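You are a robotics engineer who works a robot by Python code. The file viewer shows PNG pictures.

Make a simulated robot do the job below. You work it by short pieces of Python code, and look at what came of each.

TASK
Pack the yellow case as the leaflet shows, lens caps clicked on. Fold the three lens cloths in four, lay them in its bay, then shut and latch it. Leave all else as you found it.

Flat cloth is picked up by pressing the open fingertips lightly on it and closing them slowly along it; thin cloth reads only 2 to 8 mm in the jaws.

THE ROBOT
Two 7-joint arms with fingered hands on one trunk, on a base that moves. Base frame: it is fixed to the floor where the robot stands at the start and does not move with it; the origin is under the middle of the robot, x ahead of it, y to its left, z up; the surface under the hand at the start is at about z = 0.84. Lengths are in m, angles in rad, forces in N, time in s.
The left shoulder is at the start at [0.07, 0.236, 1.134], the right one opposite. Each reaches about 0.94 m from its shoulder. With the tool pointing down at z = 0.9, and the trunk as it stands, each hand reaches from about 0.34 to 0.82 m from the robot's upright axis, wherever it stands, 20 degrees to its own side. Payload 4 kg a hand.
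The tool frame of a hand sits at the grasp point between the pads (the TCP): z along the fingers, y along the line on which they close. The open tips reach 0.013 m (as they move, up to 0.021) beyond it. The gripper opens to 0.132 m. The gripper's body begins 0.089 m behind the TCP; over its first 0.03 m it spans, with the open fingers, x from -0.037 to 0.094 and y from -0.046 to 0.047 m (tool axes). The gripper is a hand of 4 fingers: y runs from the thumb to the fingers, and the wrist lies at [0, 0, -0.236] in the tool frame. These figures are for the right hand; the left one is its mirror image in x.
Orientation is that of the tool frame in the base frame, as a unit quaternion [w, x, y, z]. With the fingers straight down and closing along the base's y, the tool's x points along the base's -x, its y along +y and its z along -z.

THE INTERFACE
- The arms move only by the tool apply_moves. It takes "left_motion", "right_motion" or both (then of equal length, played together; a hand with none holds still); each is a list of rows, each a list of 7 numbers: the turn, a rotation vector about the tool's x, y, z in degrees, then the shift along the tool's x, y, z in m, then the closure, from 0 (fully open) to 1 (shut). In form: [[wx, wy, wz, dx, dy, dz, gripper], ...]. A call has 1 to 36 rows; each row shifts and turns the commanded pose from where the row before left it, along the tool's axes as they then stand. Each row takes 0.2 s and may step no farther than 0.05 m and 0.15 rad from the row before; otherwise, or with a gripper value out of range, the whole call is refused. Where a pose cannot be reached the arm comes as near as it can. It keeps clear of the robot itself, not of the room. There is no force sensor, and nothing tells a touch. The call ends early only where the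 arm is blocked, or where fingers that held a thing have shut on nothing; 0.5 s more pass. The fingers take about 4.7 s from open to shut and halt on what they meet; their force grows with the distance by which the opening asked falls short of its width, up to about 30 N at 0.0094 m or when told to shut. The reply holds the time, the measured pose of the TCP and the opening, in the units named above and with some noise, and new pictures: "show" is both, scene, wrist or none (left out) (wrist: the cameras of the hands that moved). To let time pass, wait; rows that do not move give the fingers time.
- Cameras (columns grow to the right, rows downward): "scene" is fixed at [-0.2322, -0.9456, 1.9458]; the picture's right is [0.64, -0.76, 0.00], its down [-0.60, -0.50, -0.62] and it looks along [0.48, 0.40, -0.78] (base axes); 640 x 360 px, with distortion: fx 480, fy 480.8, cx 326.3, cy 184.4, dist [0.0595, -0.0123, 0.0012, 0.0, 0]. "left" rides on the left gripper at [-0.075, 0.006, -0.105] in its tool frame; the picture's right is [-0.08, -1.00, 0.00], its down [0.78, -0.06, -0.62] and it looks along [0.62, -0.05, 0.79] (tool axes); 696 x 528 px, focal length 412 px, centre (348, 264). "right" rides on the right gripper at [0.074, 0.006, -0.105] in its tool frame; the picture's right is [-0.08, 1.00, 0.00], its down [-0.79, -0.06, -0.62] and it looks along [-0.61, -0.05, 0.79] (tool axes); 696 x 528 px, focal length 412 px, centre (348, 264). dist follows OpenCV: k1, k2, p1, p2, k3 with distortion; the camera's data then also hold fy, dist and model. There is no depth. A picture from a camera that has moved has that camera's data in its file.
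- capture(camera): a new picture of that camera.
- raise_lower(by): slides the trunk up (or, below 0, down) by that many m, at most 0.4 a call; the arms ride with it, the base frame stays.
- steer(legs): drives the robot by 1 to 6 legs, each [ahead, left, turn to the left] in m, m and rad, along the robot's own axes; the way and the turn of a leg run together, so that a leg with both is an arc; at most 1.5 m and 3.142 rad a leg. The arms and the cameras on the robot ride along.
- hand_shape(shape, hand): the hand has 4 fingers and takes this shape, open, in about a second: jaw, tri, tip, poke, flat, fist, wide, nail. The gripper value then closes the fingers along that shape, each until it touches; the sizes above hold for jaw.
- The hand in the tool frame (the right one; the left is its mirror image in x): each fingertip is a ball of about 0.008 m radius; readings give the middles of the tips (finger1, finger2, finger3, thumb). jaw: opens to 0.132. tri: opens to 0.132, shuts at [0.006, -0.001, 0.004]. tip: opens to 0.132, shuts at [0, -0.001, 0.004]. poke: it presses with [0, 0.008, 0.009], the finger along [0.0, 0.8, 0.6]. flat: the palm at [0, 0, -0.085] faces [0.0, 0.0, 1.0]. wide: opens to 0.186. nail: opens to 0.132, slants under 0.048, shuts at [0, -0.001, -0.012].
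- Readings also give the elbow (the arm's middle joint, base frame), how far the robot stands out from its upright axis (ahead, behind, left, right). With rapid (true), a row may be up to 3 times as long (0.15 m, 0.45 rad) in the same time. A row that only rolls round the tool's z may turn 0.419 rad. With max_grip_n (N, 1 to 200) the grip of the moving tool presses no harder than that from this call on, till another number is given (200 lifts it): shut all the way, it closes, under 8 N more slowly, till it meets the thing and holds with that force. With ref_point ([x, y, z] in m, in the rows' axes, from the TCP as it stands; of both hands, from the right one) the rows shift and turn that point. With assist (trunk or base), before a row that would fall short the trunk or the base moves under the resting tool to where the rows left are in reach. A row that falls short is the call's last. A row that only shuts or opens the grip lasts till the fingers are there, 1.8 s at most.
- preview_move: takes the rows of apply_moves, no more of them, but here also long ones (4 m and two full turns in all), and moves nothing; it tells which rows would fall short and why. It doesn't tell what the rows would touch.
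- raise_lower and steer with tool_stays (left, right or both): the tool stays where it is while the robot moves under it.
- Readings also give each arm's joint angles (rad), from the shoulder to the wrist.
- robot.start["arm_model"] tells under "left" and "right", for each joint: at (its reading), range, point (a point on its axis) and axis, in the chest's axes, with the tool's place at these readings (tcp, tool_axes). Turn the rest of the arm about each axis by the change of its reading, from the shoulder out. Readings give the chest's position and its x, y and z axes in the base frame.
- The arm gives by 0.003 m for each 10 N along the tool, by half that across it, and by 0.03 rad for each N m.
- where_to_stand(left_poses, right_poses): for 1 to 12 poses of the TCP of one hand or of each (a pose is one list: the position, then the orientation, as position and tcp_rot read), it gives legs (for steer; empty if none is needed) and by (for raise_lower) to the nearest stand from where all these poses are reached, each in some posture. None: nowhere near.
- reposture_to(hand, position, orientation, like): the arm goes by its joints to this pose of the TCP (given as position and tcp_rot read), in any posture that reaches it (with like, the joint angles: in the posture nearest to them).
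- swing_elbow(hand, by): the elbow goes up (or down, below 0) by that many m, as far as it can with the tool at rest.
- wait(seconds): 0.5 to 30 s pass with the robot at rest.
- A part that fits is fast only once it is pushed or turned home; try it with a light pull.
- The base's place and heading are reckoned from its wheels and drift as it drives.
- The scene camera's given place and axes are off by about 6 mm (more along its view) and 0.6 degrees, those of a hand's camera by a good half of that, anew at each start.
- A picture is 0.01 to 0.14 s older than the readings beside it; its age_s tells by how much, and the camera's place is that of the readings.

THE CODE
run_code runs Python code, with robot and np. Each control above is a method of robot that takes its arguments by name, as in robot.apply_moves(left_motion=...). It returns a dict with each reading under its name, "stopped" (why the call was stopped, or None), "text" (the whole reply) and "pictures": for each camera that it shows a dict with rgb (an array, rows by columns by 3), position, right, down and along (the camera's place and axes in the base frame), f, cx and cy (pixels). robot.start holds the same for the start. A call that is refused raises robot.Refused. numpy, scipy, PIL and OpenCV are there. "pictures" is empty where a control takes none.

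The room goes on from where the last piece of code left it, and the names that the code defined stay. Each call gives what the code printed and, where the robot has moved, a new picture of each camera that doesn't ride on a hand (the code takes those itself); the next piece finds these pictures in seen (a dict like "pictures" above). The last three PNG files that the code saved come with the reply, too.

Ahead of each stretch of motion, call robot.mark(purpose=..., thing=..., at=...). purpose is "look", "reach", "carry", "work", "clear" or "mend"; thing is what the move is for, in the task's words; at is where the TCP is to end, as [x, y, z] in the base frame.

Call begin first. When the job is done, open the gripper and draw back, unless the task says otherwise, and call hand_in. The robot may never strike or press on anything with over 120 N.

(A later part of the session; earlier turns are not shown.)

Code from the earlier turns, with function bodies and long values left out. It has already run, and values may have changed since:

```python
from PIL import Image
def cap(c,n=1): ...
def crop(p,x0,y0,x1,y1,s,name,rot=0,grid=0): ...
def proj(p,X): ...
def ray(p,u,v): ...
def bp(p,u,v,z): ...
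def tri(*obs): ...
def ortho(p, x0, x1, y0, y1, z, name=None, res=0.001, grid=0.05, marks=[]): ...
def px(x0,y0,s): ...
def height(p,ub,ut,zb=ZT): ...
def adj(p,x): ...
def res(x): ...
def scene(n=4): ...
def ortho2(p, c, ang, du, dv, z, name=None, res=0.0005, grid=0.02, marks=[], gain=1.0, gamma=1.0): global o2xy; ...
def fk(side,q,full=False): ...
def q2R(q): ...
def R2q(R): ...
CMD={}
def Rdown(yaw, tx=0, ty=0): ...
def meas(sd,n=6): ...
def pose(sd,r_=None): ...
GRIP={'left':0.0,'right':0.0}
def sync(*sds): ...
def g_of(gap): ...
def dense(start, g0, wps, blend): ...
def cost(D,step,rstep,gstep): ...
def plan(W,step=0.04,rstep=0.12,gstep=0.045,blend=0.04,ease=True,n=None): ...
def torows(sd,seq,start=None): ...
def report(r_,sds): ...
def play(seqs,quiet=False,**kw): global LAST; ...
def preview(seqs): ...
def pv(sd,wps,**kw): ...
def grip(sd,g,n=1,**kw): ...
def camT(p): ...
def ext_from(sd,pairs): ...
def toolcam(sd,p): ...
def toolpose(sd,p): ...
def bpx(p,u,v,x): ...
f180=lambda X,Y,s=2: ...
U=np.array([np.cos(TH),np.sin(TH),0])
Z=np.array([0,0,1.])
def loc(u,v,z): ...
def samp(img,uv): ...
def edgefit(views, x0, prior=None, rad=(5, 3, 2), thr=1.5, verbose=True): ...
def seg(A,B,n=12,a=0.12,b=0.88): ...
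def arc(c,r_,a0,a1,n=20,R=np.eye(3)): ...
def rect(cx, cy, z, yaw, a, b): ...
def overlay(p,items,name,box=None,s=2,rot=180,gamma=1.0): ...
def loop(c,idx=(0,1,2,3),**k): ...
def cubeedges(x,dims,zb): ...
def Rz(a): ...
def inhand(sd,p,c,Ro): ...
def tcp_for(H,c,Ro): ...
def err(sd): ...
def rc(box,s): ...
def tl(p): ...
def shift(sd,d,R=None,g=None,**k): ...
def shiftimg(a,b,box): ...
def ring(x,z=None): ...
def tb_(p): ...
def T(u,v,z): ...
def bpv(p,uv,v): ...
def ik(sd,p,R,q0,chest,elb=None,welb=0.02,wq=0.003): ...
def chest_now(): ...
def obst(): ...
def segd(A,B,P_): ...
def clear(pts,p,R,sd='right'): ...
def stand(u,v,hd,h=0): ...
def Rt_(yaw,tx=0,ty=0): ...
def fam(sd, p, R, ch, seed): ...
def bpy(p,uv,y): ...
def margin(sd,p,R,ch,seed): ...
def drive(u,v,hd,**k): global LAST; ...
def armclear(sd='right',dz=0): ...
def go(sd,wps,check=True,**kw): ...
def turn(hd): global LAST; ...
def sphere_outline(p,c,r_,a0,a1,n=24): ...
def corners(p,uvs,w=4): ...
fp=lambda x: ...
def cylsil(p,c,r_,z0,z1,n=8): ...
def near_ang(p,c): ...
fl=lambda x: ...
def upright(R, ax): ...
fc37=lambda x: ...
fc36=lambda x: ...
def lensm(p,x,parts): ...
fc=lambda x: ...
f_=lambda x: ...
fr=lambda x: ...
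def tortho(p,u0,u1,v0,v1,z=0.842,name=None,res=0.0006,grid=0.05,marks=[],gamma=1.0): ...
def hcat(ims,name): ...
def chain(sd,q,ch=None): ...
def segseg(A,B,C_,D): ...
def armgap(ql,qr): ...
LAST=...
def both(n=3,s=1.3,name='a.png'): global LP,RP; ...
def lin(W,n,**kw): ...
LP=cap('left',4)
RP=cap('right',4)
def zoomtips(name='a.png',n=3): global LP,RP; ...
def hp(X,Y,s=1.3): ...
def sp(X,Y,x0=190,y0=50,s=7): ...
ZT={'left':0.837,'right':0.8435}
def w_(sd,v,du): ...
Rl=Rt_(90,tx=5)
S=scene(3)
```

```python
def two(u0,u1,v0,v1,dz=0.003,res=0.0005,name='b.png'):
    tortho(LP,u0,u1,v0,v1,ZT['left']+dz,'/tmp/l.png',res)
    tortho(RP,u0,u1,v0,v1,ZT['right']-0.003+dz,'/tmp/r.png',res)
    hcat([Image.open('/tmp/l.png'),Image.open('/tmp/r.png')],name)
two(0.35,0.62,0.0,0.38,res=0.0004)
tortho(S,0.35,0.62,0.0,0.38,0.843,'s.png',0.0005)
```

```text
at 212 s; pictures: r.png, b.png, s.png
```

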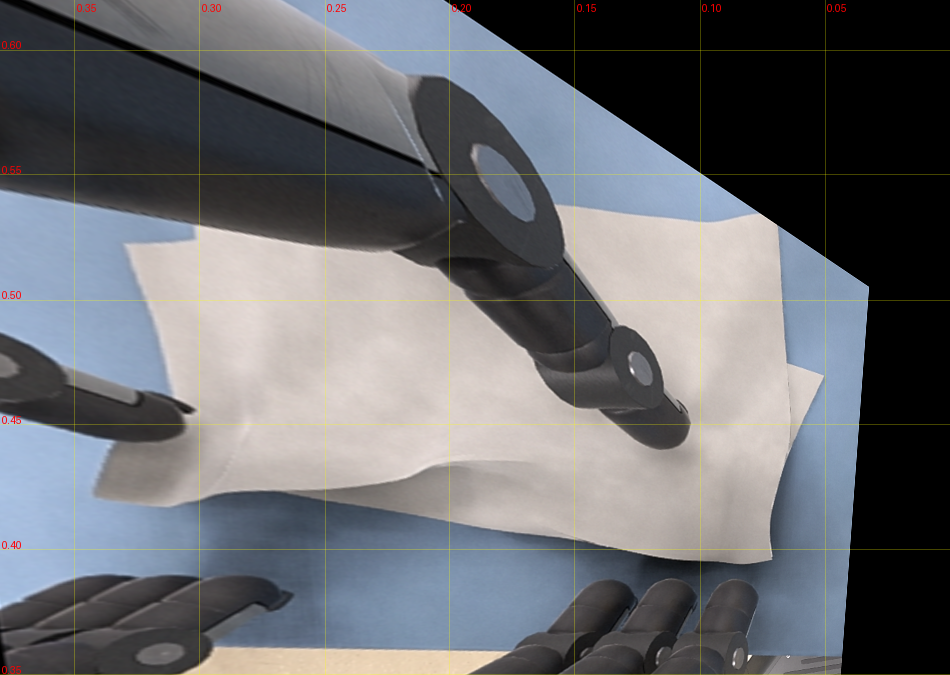

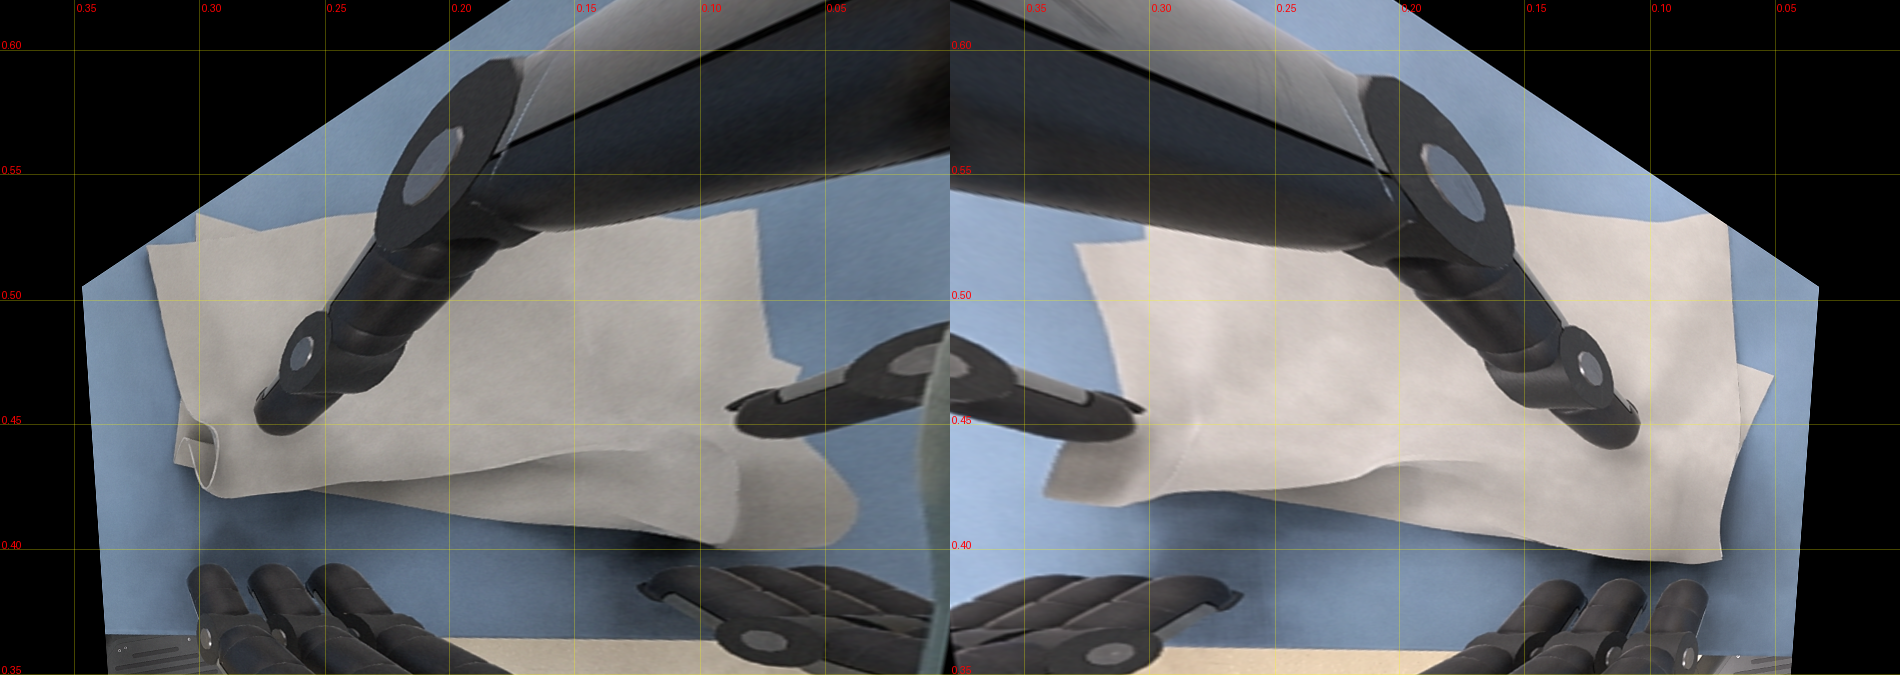

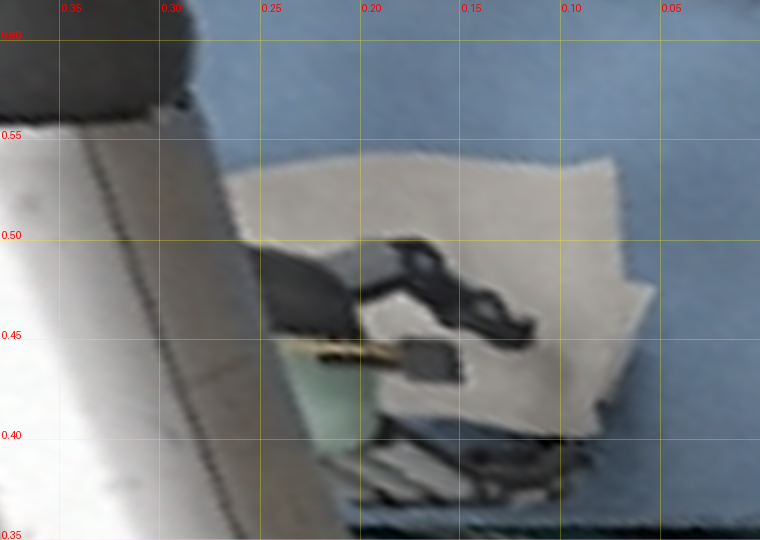

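```python
def zt(sd,u): return 0.8372+0.0146*(u-0.504) if sd=='left' else 0.8432+0.017*(u-0.496)
EZ={'left':0.0008,'right':-0.0004}
def thumb_tcp(sd,u,v,R,gap,h):
    tip=np.array([0,-(gap/2+0.009),0.0035])
    return T(u,v,zt(sd,u)+0.008+h-EZ[sd])-R@tip
Rd=Rt_(90,tx=-13)
gp=0.045
Lw=[(CMD['left'][0]+0.02*Z+0.01*U,None,None),(thumb_tcp('left',0.511,0.313,Rd,gp,0.022),Rd,None),(thumb_tcp('left',0.511,0.313,Rd,gp,0.006),Rd,None)]
Rw=[(CMD['right'][0]+0.02*Z+0.01*U,None,None),(thumb_tcp('right',0.518,0.088,Rd,gp,0.022),Rd,None),(thumb_tcp('right',0.518,0.088,Rd,gp,0.006),Rd,None)]
robot.mark(purpose='mend',thing='white lens cloth',at=[float(x) for x in Rw[-1][0]])
go(None,(Lw,Rw),step=0.025,blend=0.015)
both(2,1.3,'a.png')
two(0.42,0.62,0.02,0.38,res=0.0004,dz=0.001)
for sd in ['left','right']:
    p,R=pose(sd); print(sd,tb_(p+R@np.array(LAST[sd+'_fingertips'][3])))
```

```text
left at [0.561 0.119 0.862] err mm [-0.7  1.2  1. ] rot err deg [0.06 0.17 0.16] gap 0.0447 q [1.99, 0.307, -2.093, 1.616, -1.276, 0.583, -0.496]
right at [ 0.4866 -0.0958  0.8683] err mm [-0.3 -1.3 -0.2] rot err deg [0.32 0.22 0.07] gap 0.0432 q [2.059, 0.393, -2.128, 1.782, -1.152, 0.583, -0.084]
t 213.7 chest [0.0491, 0.1173, 1.1339] stopped: None
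left [0.5106 0.3125 0.8506]
right [0.5189 0.0858 0.8576]
at 214 s; pictures: scene, l.png, r.png, b.png
```

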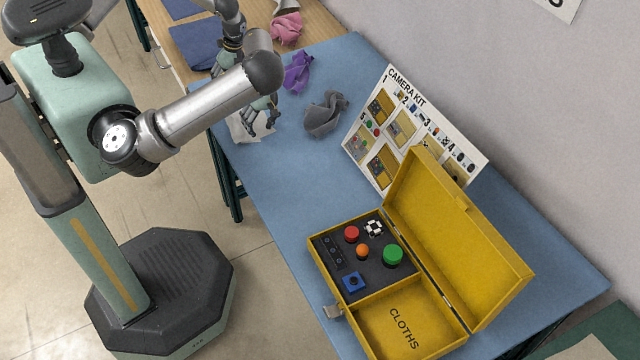

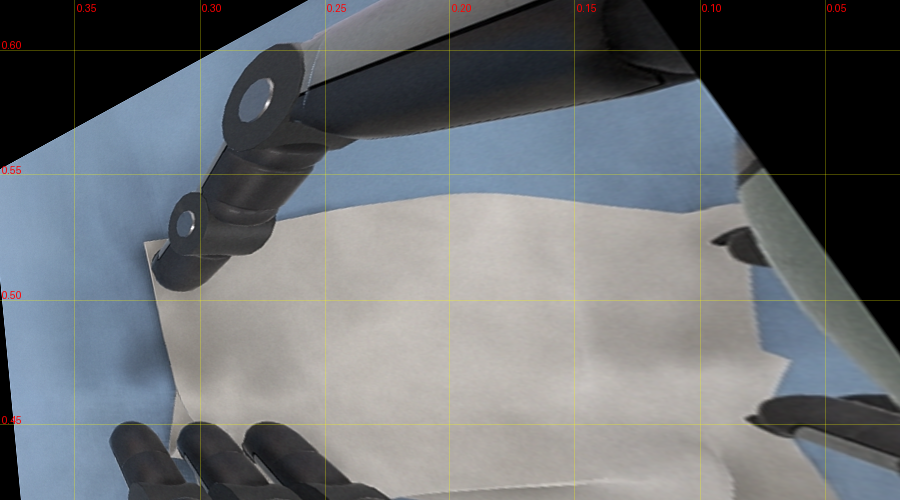

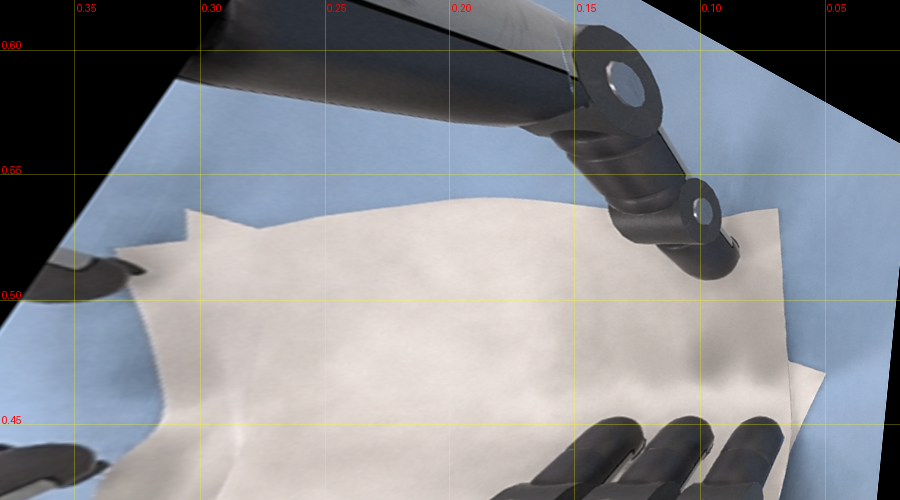

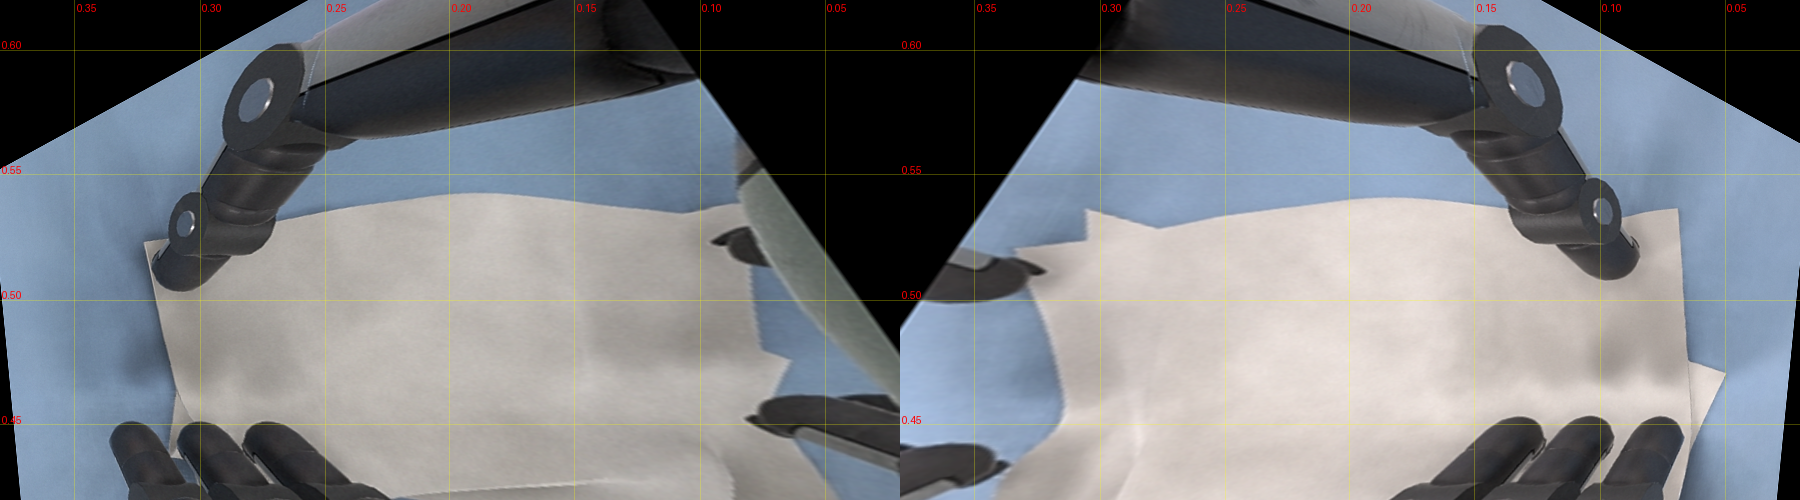

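```python
def two(u0,u1,v0,v1,dz=0.003,res=0.0005,name='b.png'):
    tortho(LP,u0,u1,v0,v1,ZT['left']+dz,'/tmp/l.bmp',res)
    tortho(RP,u0,u1,v0,v1,ZT['right']-0.003+dz,'/tmp/r.bmp',res)
    hcat([Image.open('/tmp/l.bmp'),Image.open('/tmp/r.bmp')],name)
lin({'left':(thumb_tcp('left',0.511,0.312,Rd,gp,-0.002),None,None),'right':(thumb_tcp('right',0.518,0.088,Rd,gp,-0.002),None,None)},2)
lin({'left':(thumb_tcp('left',0.578,0.328,Rd,gp,-0.002),None,None),'right':(thumb_tcp('right',0.572,0.100,Rd,gp,-0.002),None,None)},7)
both(2,1.3,'a.png')
two(0.42,0.64,0.02,0.38,res=0.0004,dz=0.001)
for sd in ['left','right']:
    p,R=pose(sd); print(sd,tb_(p+R@np.array(LAST[sd+'_fingertips'][3])))
```

```text
left at [0.5618 0.1175 0.8571] err mm [0.4 0.6 4.1] rot err deg [ 0.55  0.11 -0.04] gap 0.0441 q [1.979, 0.305, -2.093, 1.614, -1.267, 0.564, -0.487]
right at [ 0.488  -0.0959  0.8628] err mm [ 1.1 -1.4  2.3] rot err deg [0.87 0.03 0.11] gap 0.0435 q [2.047, 0.393, -2.129, 1.782, -1.145, 0.562, -0.08]
t 214.6 chest [0.0484, 0.1176, 1.1341] stopped: None
left at [0.6287 0.1081 0.8584] err mm [-0.9  0.5  4.4] rot err deg [0.55 0.09 0.12] gap 0.0452 q [1.958, 0.157, -2.22, 1.272, -1.272, 0.703, -0.707]
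right at [ 0.5414 -0.1044  0.864 ] err mm [-0.2 -1.6  2.6] rot err deg [0.74 0.22 0.13] gap 0.0455 q [2.018, 0.284, -2.183, 1.527, -1.166, 0.654, -0.23]
t 216.5 chest [0.0477, 0.1179, 1.1349] stopped: None
left [0.5792 0.3283 0.8476]
right [0.574  0.0987 0.853 ]
at 216 s; pictures: scene, a.png, b.png
```

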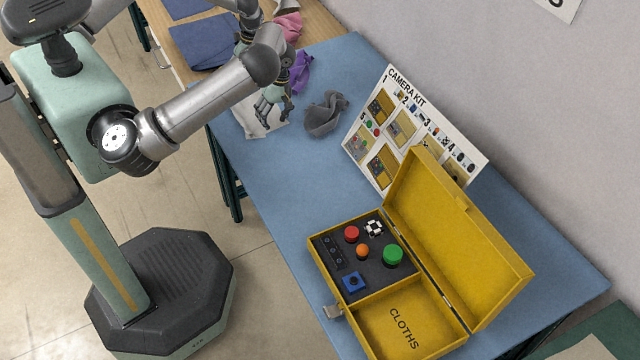

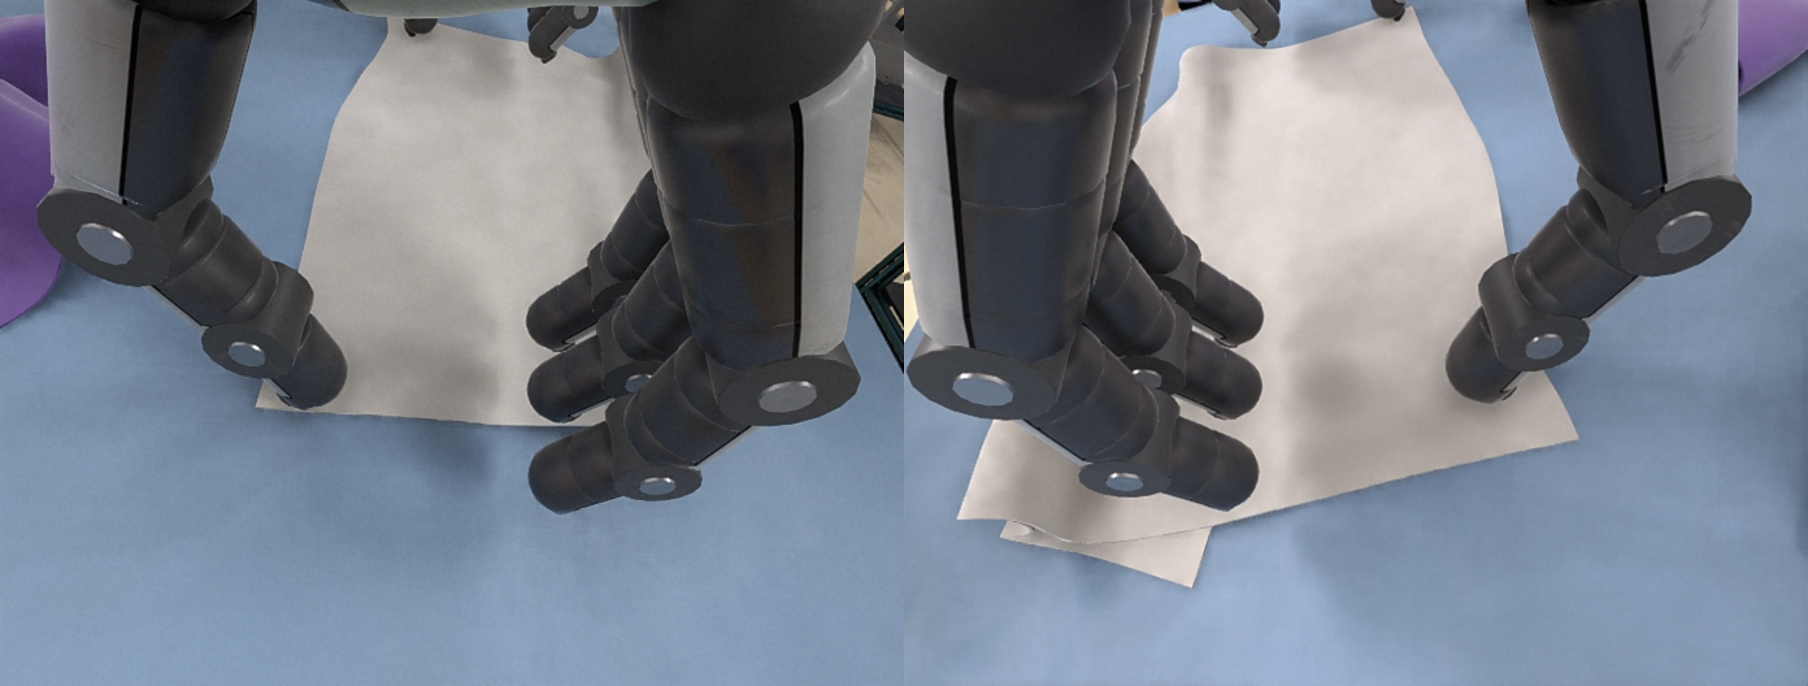

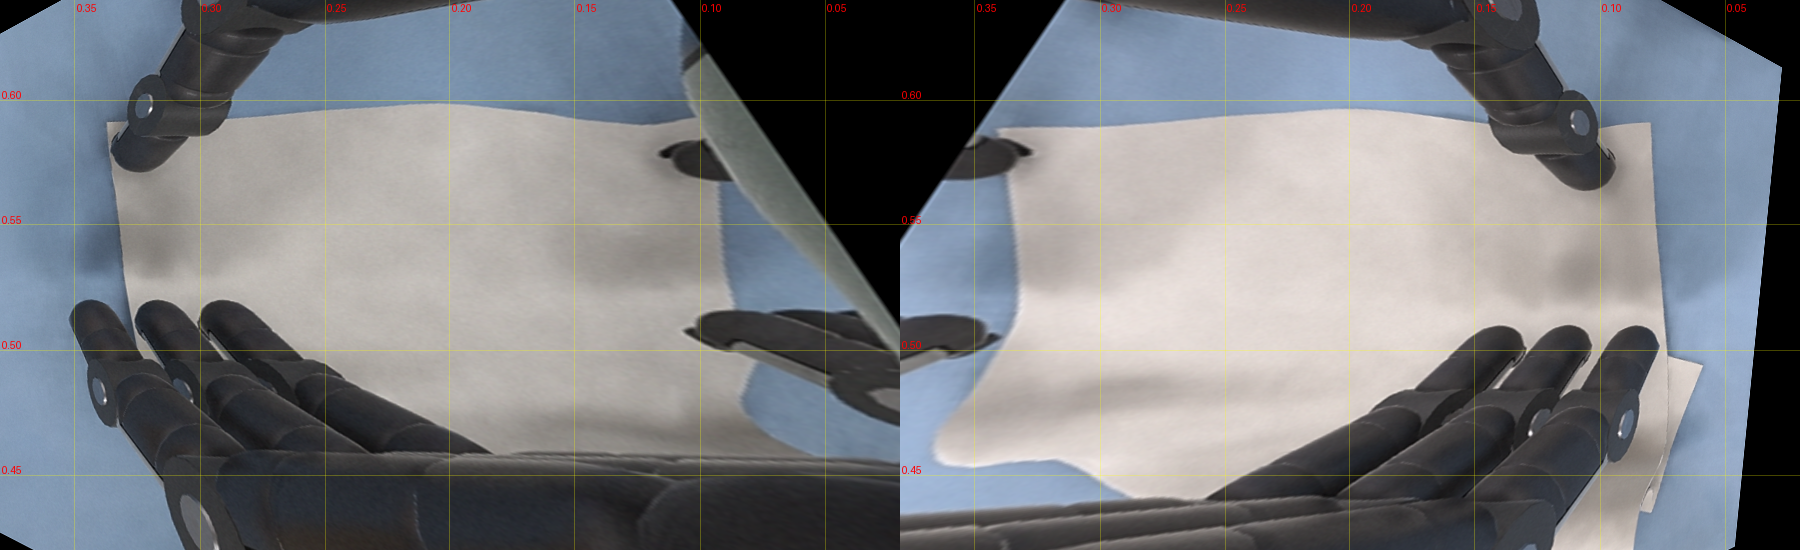

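```python
RL=Rt_(90,tx=-2.8,ty=3); RR=Rt_(90,tx=-2.8,ty=-1.5)
def tips(gap,sd): 
    s_=1 if sd=='right' else -1
    y=gap/2+0.008
    return np.array([[0.023*s_,y,0.005],[0,y,0.005],[-0.023*s_,y,0.005],[0,-y-0.002,0.0035]])
def mid_tcp(sd,u,v,R,gap,h):
    return T(u,v,zt(sd,u)+0.008+h-EZ[sd])-R@tips(gap,sd)[1]
gp=0.047
PL=mid_tcp('left',0.539,0.323,RL,gp,-0.002); PR=mid_tcp('right',0.539,0.094,RR,gp,-0.0025)
for sd,P,R in [('left',PL,RL),('right',PR,RR)]:
    print(np.round([tb_(P+R@t) for t in tips(gp,sd)],4))
robot.mark(purpose='reach',thing='white lens cloth',at=[float(x) for x in PR])
def w_(sd,P,R): return [(CMD[sd][0]+0.012*Z,None,None),(P+0.016*Z,R,g_of(gp)),(P,R,None)]
go(None,(w_('left',PL,RL),w_('right',PR,RR)),step=0.014,blend=0.008)
print(LAST['left_fingertips'],LAST['right_fingertips'])
zoomtips()
```

```text
[[0.539  0.346  0.8417]
 [0.539  0.323  0.8429]
 [0.539  0.3    0.8441]
 [0.604  0.323  0.8412]]
[[0.539  0.071  0.8492]
 [0.539  0.094  0.8498]
 [0.539  0.117  0.8504]
 [0.604  0.094  0.8482]]
left at [0.6493 0.096  0.8518] err mm [0.3 1.  5.4] rot err deg [ 0.47 -0.01 -0.06] gap 0.0467 q [1.953, 0.278, -2.138, 1.412, -1.15, 0.494, -0.597]
right at [ 0.5668 -0.1204  0.8575] err mm [ 0.8 -1.6  4.2] rot err deg [0.82 0.14 0.14] gap 0.0461 q [2.046, 0.344, -2.194, 1.625, -1.075, 0.457, -0.166]
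t 217.8 chest [0.0478, 0.1178, 1.1339] stopped: None
[[-0.0223, 0.0311, 0.0042], [-0.0002, 0.0302, 0.005], [0.0228, 0.031, 0.0049], [0.0004, -0.0325, 0.0028]] [[0.0226, 0.0309, 0.0059], [0.0006, 0.0309, 0.0062], [-0.0231, 0.0313, 0.0063], [0.0004, -0.0323, 0.0028]]
at 218 s; pictures: scene, a.png
```

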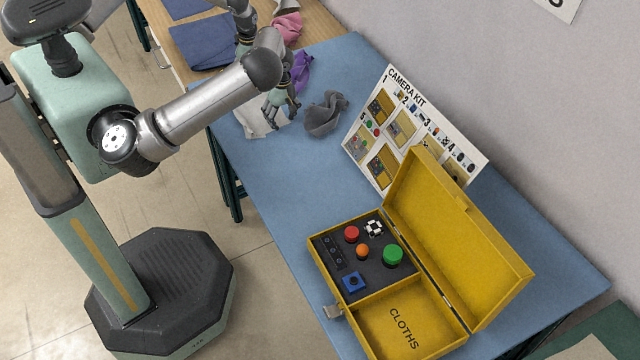

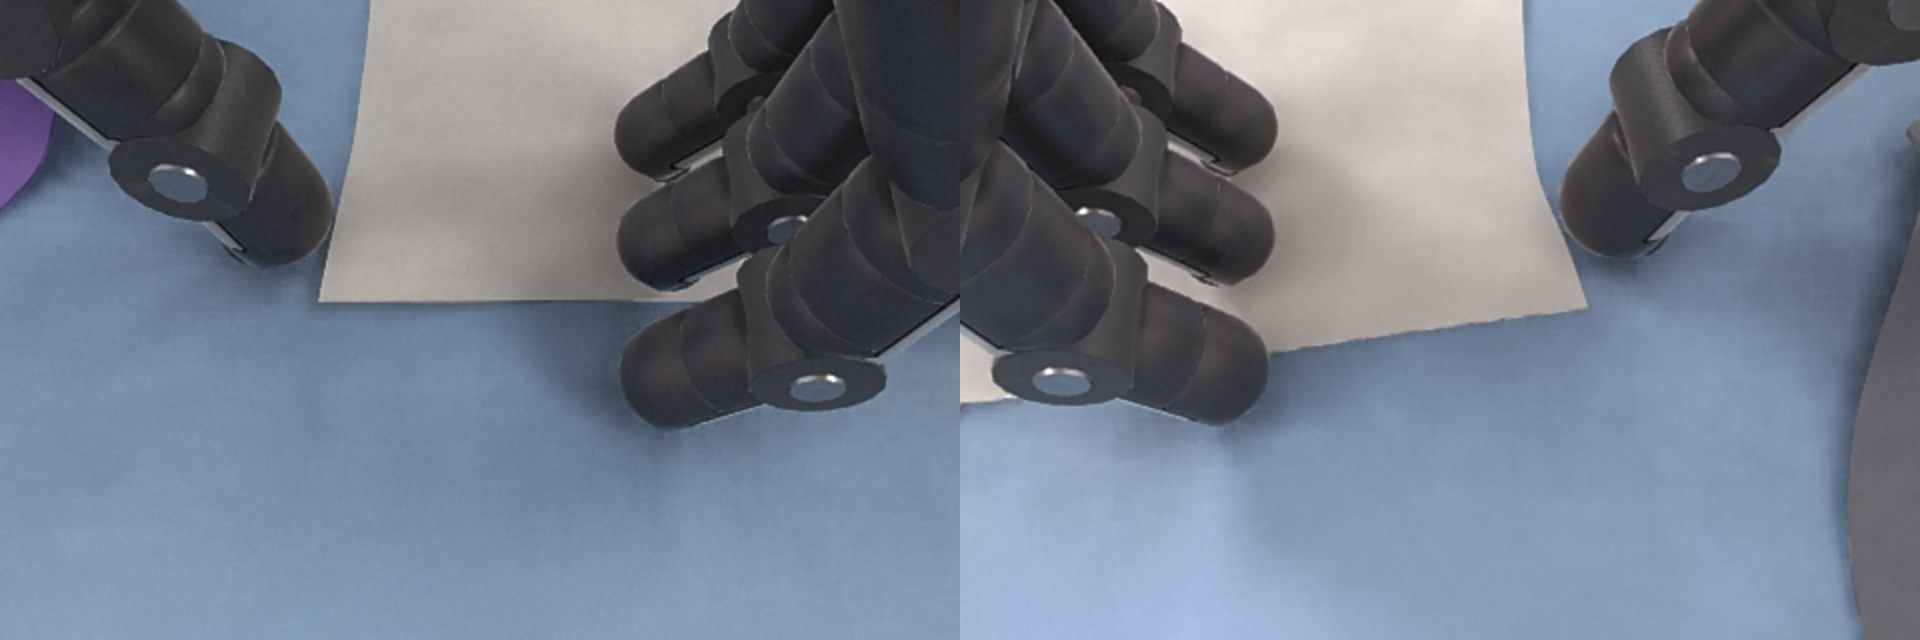

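```python
robot.mark(purpose='work',thing='white lens cloth',at=[float(x) for x in PR+0.002*Z])
lin({sd:(CMD[sd][0]+0.0025*Z,None,1.0) for sd in ['left','right']},12,max_grip_n=15)
print(LAST['left_fingertips'],LAST['right_fingertips'])
zoomtips()
```

```text
left at [0.6489 0.0958 0.8509] err mm [-0.1  0.8  2. ] rot err deg [-0.1   0.01  0.08] gap 0.0017 q [1.953, 0.274, -2.14, 1.408, -1.155, 0.503, -0.602]
right at [ 0.5662 -0.1203  0.8561] err mm [ 0.2 -1.5  0.3] rot err deg [0.15 0.1  0.15] gap 0.0043 q [2.044, 0.344, -2.194, 1.62, -1.079, 0.468, -0.169]
t 222.2 chest [0.0496, 0.1173, 1.1335] stopped: None
[[-0.0226, 0.0039, 0.0027], [-0.0003, 0.0097, 0.0049], [0.0232, 0.0035, 0.0023], [0.0003, -0.0012, -0.0015]] [[0.0227, 0.0041, 0.0026], [-0.0001, 0.013, 0.0054], [-0.0232, 0.0035, 0.0019], [-0.0003, -0.0041, -0.0004]]
at 222 s; pictures: scene, a.png
```

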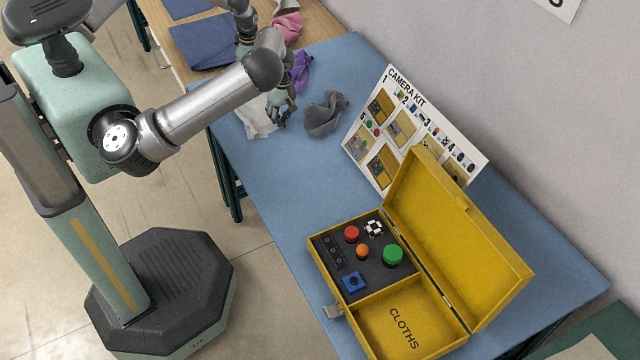

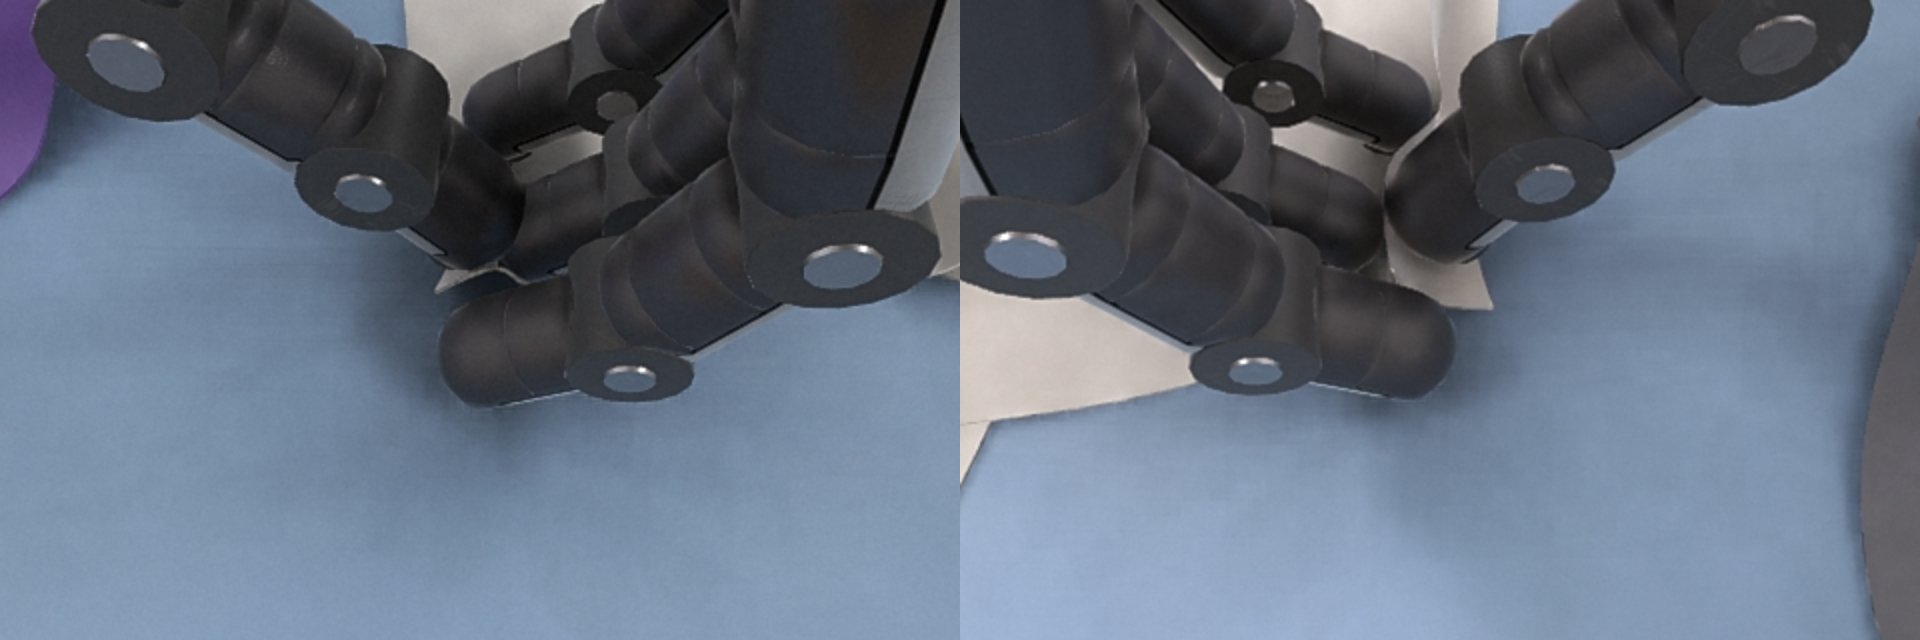

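```python
lin({sd:(CMD[sd][0]+0.022*Z,None,None) for sd in ['left','right']},3)
print(LAST['left_fingertips'],LAST['right_fingertips'])
both(2,1.3,'a.png')
```

```text
STOPPED t: 223.2
left_position: [0.6487, 0.0961, 0.8721]
left_tcp_rot: [-0.036, -0.564, 0.825, 0.006]
left_finger_gap: 0.0
left_shape: jaw
left_fingertips: [[-0.0232, 0.0012, 0.0021], [0.0001, 0.0122, 0.0069], [0.0237, -0.0005, 0.0029], [0.0001, 0.0011, -0.0011]]
left_joint angles: [1.988, 0.278, -2.129, 1.41, -1.185, 0.532, -0.609]
left_elbow: [0.4901, 0.3331, 1.2569]
right_position: [0.5663, -0.1208, 0.8773]
right_tcp_rot: [-0.003, -0.564, 0.826, 0.027]
right_finger_gap: 0.0009
right_shape: jaw
right_fingertips: [[0.0225, 0.0024, 0.0021], [0.0003, 0.0132, 0.0057], [-0.0233, 0.0022, 0.0024], [0.0011, -0.0028, 0.0014]]
right_joint angles: [2.079, 0.349, -2.18, 1.621, -1.107, 0.499, -0.178]
right_elbow: [0.337, -0.284, 1.2812]
left joints allow a turn about the tool's z of: [2.618, -3.665]
right joints allow a turn about the tool's z of: [3.316, -2.967]
trunk travel left (down, up): [-0.613, 0.327]
robot x, y, heading: [0.044, 0.1184, -0.217]
stands out: [0.66, 0.29, 0.39, 0.41]
chest position: [0.0498, 0.1172, 1.1335]
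chest axes: [[0.9766, -0.2152, -0.0041], [0.2152, 0.9766, 0.0002], [0.004, -0.0011, 1.0]]
stopped in row 3 (left hand): the held thing left the tool; the commanded pose is now the measured one
left at [0.6487 0.0961 0.8721] err mm [-0.3  1.1  1.2] rot err deg [-0.1   0.01  0.08] gap 0.0 q [1.988, 0.278, -2.129, 1.41, -1.185, 0.532, -0.609]
right at [ 0.5663 -0.1208  0.8773] err mm [ 0.3 -2.  -0.5] rot err deg [0.06 0.03 0.15] gap 0.0009 q [2.079, 0.349, -2.18, 1.621, -1.107, 0.499, -0.178]
t 223.2 chest [0.0498, 0.1172, 1.1335] stopped: stopped in row 3 (left hand): the held thing left the tool; the commanded pose is now the measured one
[[-0.0232, 0.0012, 0.0021], [0.0001, 0.0122, 0.0069], [0.0237, -0.0005, 0.0029], [0.0001, 0.0011, -0.0011]] [[0.0225, 0.0024, 0.0021], [0.0003, 0.0132, 0.0057], [-0.0233, 0.0022, 0.0024], [0.0011, -0.0028, 0.0014]]
at 223 s; pictures: scene, a.png
```

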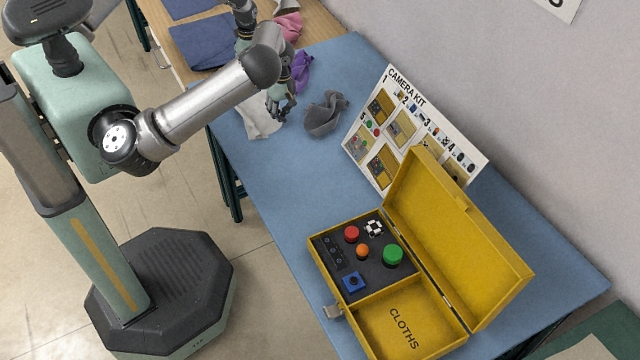

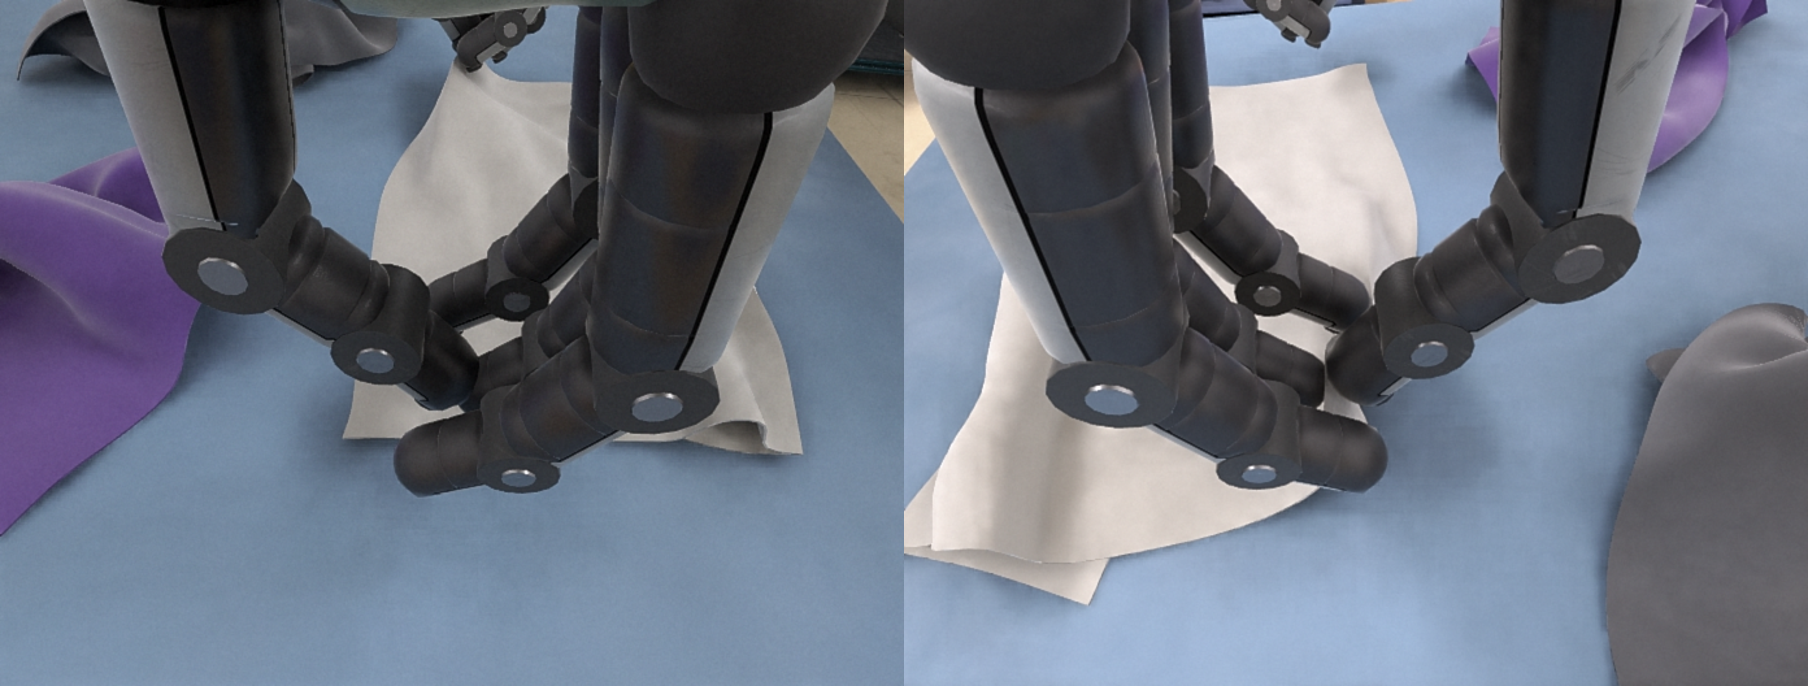

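```python
two(0.40,0.64,0.02,0.38,res=0.0004,dz=0.001)
S=scene(3); tortho(S,0.38,0.66,0.0,0.38,0.843,'s.png',0.0005)
print(GRIP,[tb_(CMD[s_][0]) for s_ in CMD])
```

```text
{'left': 1.0, 'right': 1.0} [array([0.57  , 0.3242, 0.8721]), array([0.5717, 0.0922, 0.8773])]
at 223 s; pictures: b.png, s.png
```

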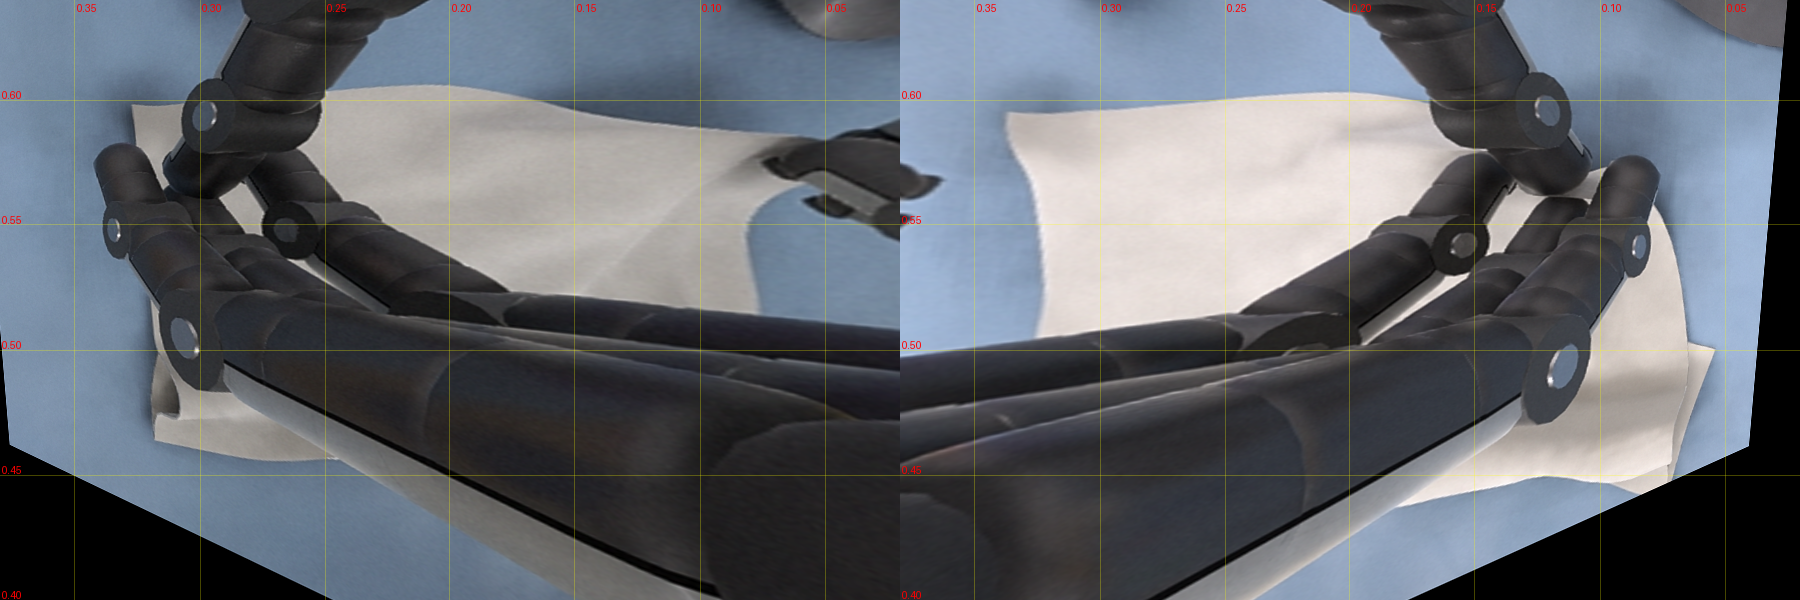

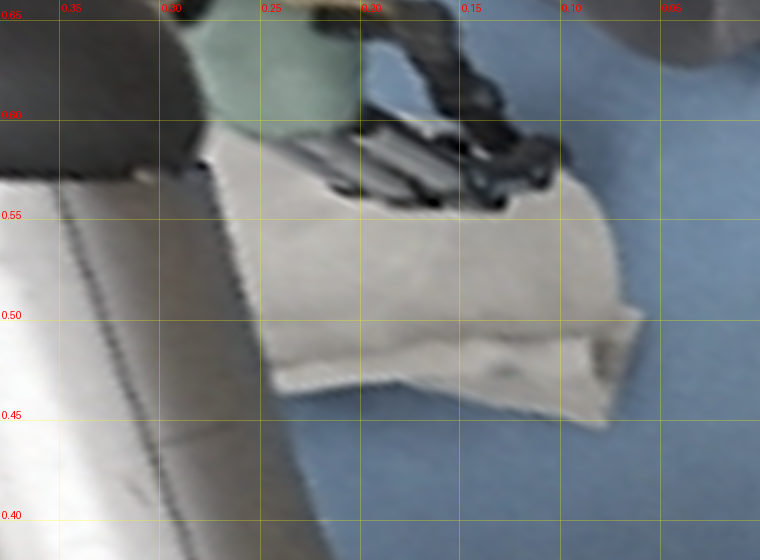

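```python
RL=Rt_(90,tx=-1.8,ty=1); RR=Rt_(90,tx=-1.8,ty=0)
gL,gR=0.049,0.058
PL=thumb_tcp('left',0.592,0.313,RL,gL,0.018); PR=thumb_tcp('right',0.585,0.100,RR,gR,0.018)
robot.mark(purpose='mend',thing='white lens cloth',at=[float(x) for x in PR])
lin({'left':(PL,RL,g_of(gL)),'right':(PR,RR,g_of(gR))},10,max_grip_n=30)
both(2,1.3,'a.png')
two(0.44,0.64,0.02,0.38,res=0.0004,dz=0.001)
```

```text
left at [0.6338 0.0897 0.8679] err mm [-0.2 -0.2 -0.3] rot err deg [-0.12 -0.23  0.14] gap 0.0455 q [1.993, 0.269, -2.108, 1.48, -1.192, 0.473, -0.541]
right at [ 0.547  -0.1044  0.8763] err mm [0.7 0.2 0.5] rot err deg [ 0.12 -0.18  0.08] gap 0.0444 q [2.086, 0.347, -2.145, 1.712, -1.121, 0.45, -0.093]
t 225.9 chest [0.0498, 0.1173, 1.1335] stopped: None
at 226 s; pictures: scene, a.png, b.png
```

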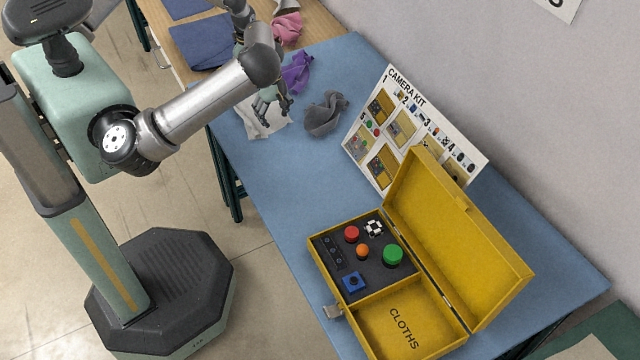

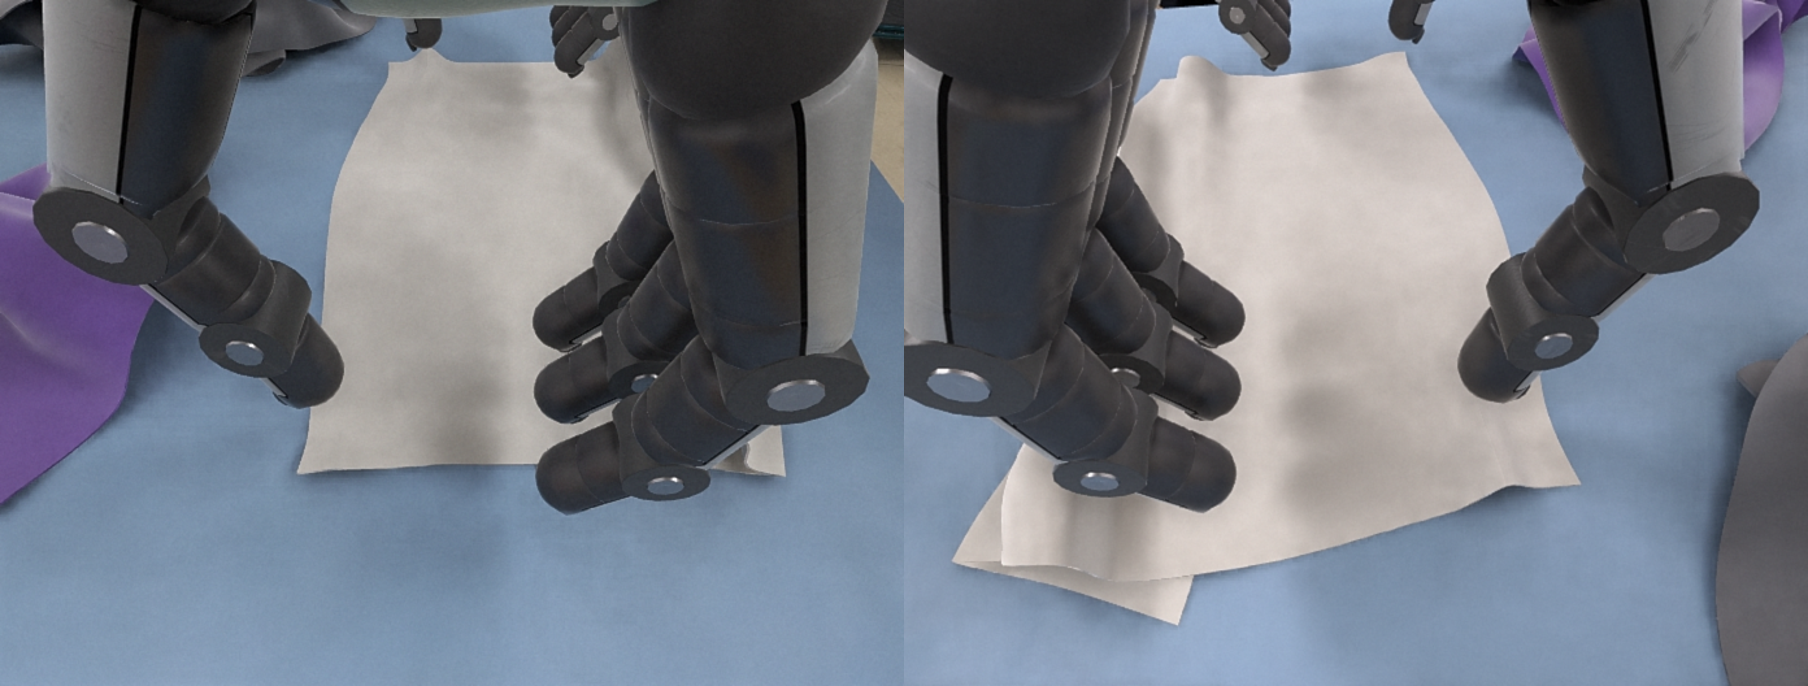

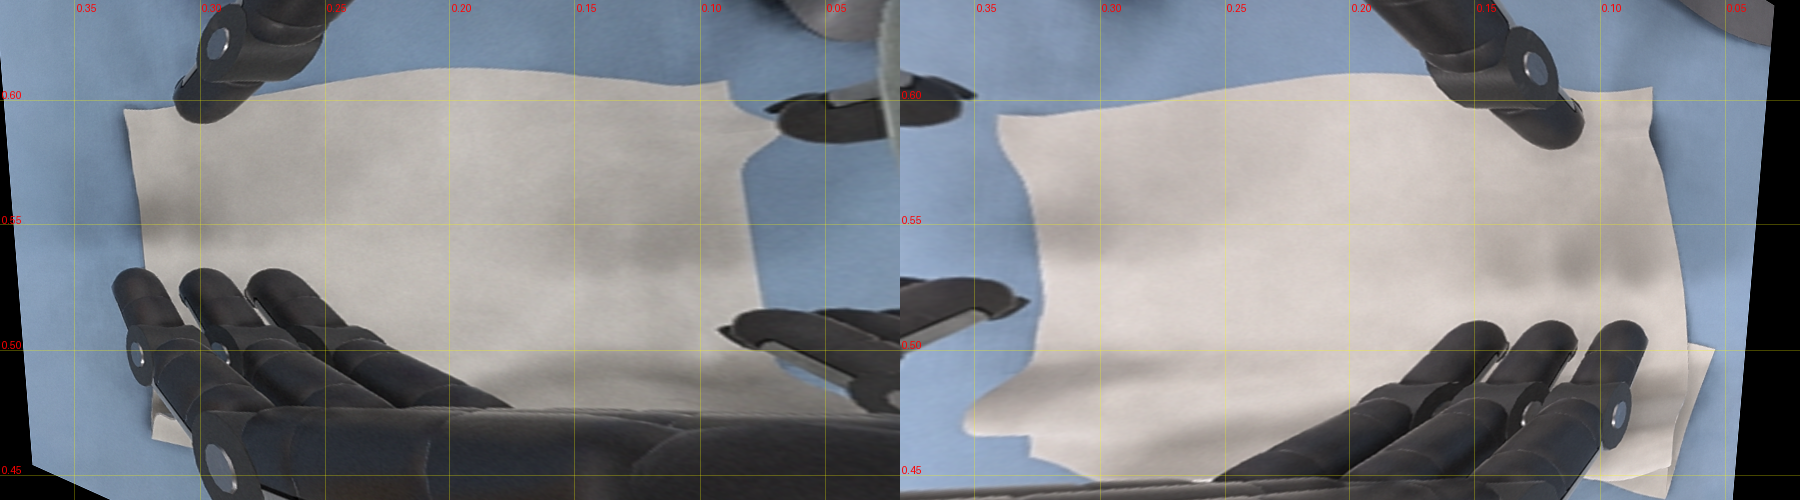

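```python
PL=thumb_tcp('left',0.592,0.311,RL,gL,-0.002); PR=thumb_tcp('right',0.597,0.099,RR,gR,-0.003)
robot.mark(purpose='reach',thing='white lens cloth',at=[float(x) for x in PR])
go(None,([(PL+0.01*Z,None,None),(PL,None,None)],[(PR+0.01*Z,None,None),(PR,None,None)]),step=0.012,blend=0.004)
print(LAST['left_fingertips'],LAST['right_fingertips'])
robot.mark(purpose='work',thing='white lens cloth',at=[float(x) for x in PR])
lin({sd:(CMD[sd][0]+0.0005*Z+0.004*U,None,g_of(0.016)) for sd in ['left','right']},11)
print(LAST['left_fingertips'],LAST['right_fingertips'])
both(2,1.3,'a.png')
```

```text
left at [0.6331 0.0879 0.8514] err mm [-0.2 -0.1  3.2] rot err deg [ 0.46 -0.25 -0.01] gap 0.0487 q [1.96, 0.267, -2.112, 1.48, -1.169, 0.438, -0.529]
right at [ 0.5571 -0.1094  0.8576] err mm [0.  0.5 2.6] rot err deg [ 0.53 -0.18  0.24] gap 0.0574 q [2.044, 0.335, -2.166, 1.667, -1.101, 0.424, -0.12]
t 227.1 chest [0.0483, 0.1178, 1.1336] stopped: None
[[-0.0231, 0.0323, 0.0051], [0.0011, 0.0316, 0.0054], [0.0225, 0.0322, 0.0047], [-0.0006, -0.0334, 0.0031]] [[0.0227, 0.0363, 0.0049], [0.0005, 0.0373, 0.0046], [-0.0231, 0.0371, 0.0053], [0.0005, -0.0391, 0.0041]]
left at [0.6377 0.0859 0.8497] err mm [ 0.7 -0.7  1. ] rot err deg [-0.12 -0.23 -0.02] gap 0.0122 q [1.955, 0.253, -2.119, 1.452, -1.175, 0.454, -0.545]
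right at [ 0.5619 -0.1111  0.8559] err mm [1.1 0.2 0.4] rot err deg [0.02 0.17 0.15] gap 0.0145 q [2.04, 0.321, -2.171, 1.641, -1.107, 0.44, -0.136]
t 232.0 chest [0.0497, 0.1173, 1.1333] stopped: None
[[-0.0234, 0.0103, 0.0041], [-0.0004, 0.0124, 0.0036], [0.0234, 0.0107, 0.0036], [0.0, -0.0093, 0.0009]] [[0.0227, 0.0145, 0.0043], [-0.0002, 0.0155, 0.0057], [-0.0235, 0.0145, 0.0044], [0.0001, -0.0124, 0.0019]]
at 232 s; pictures: scene, a.png
```

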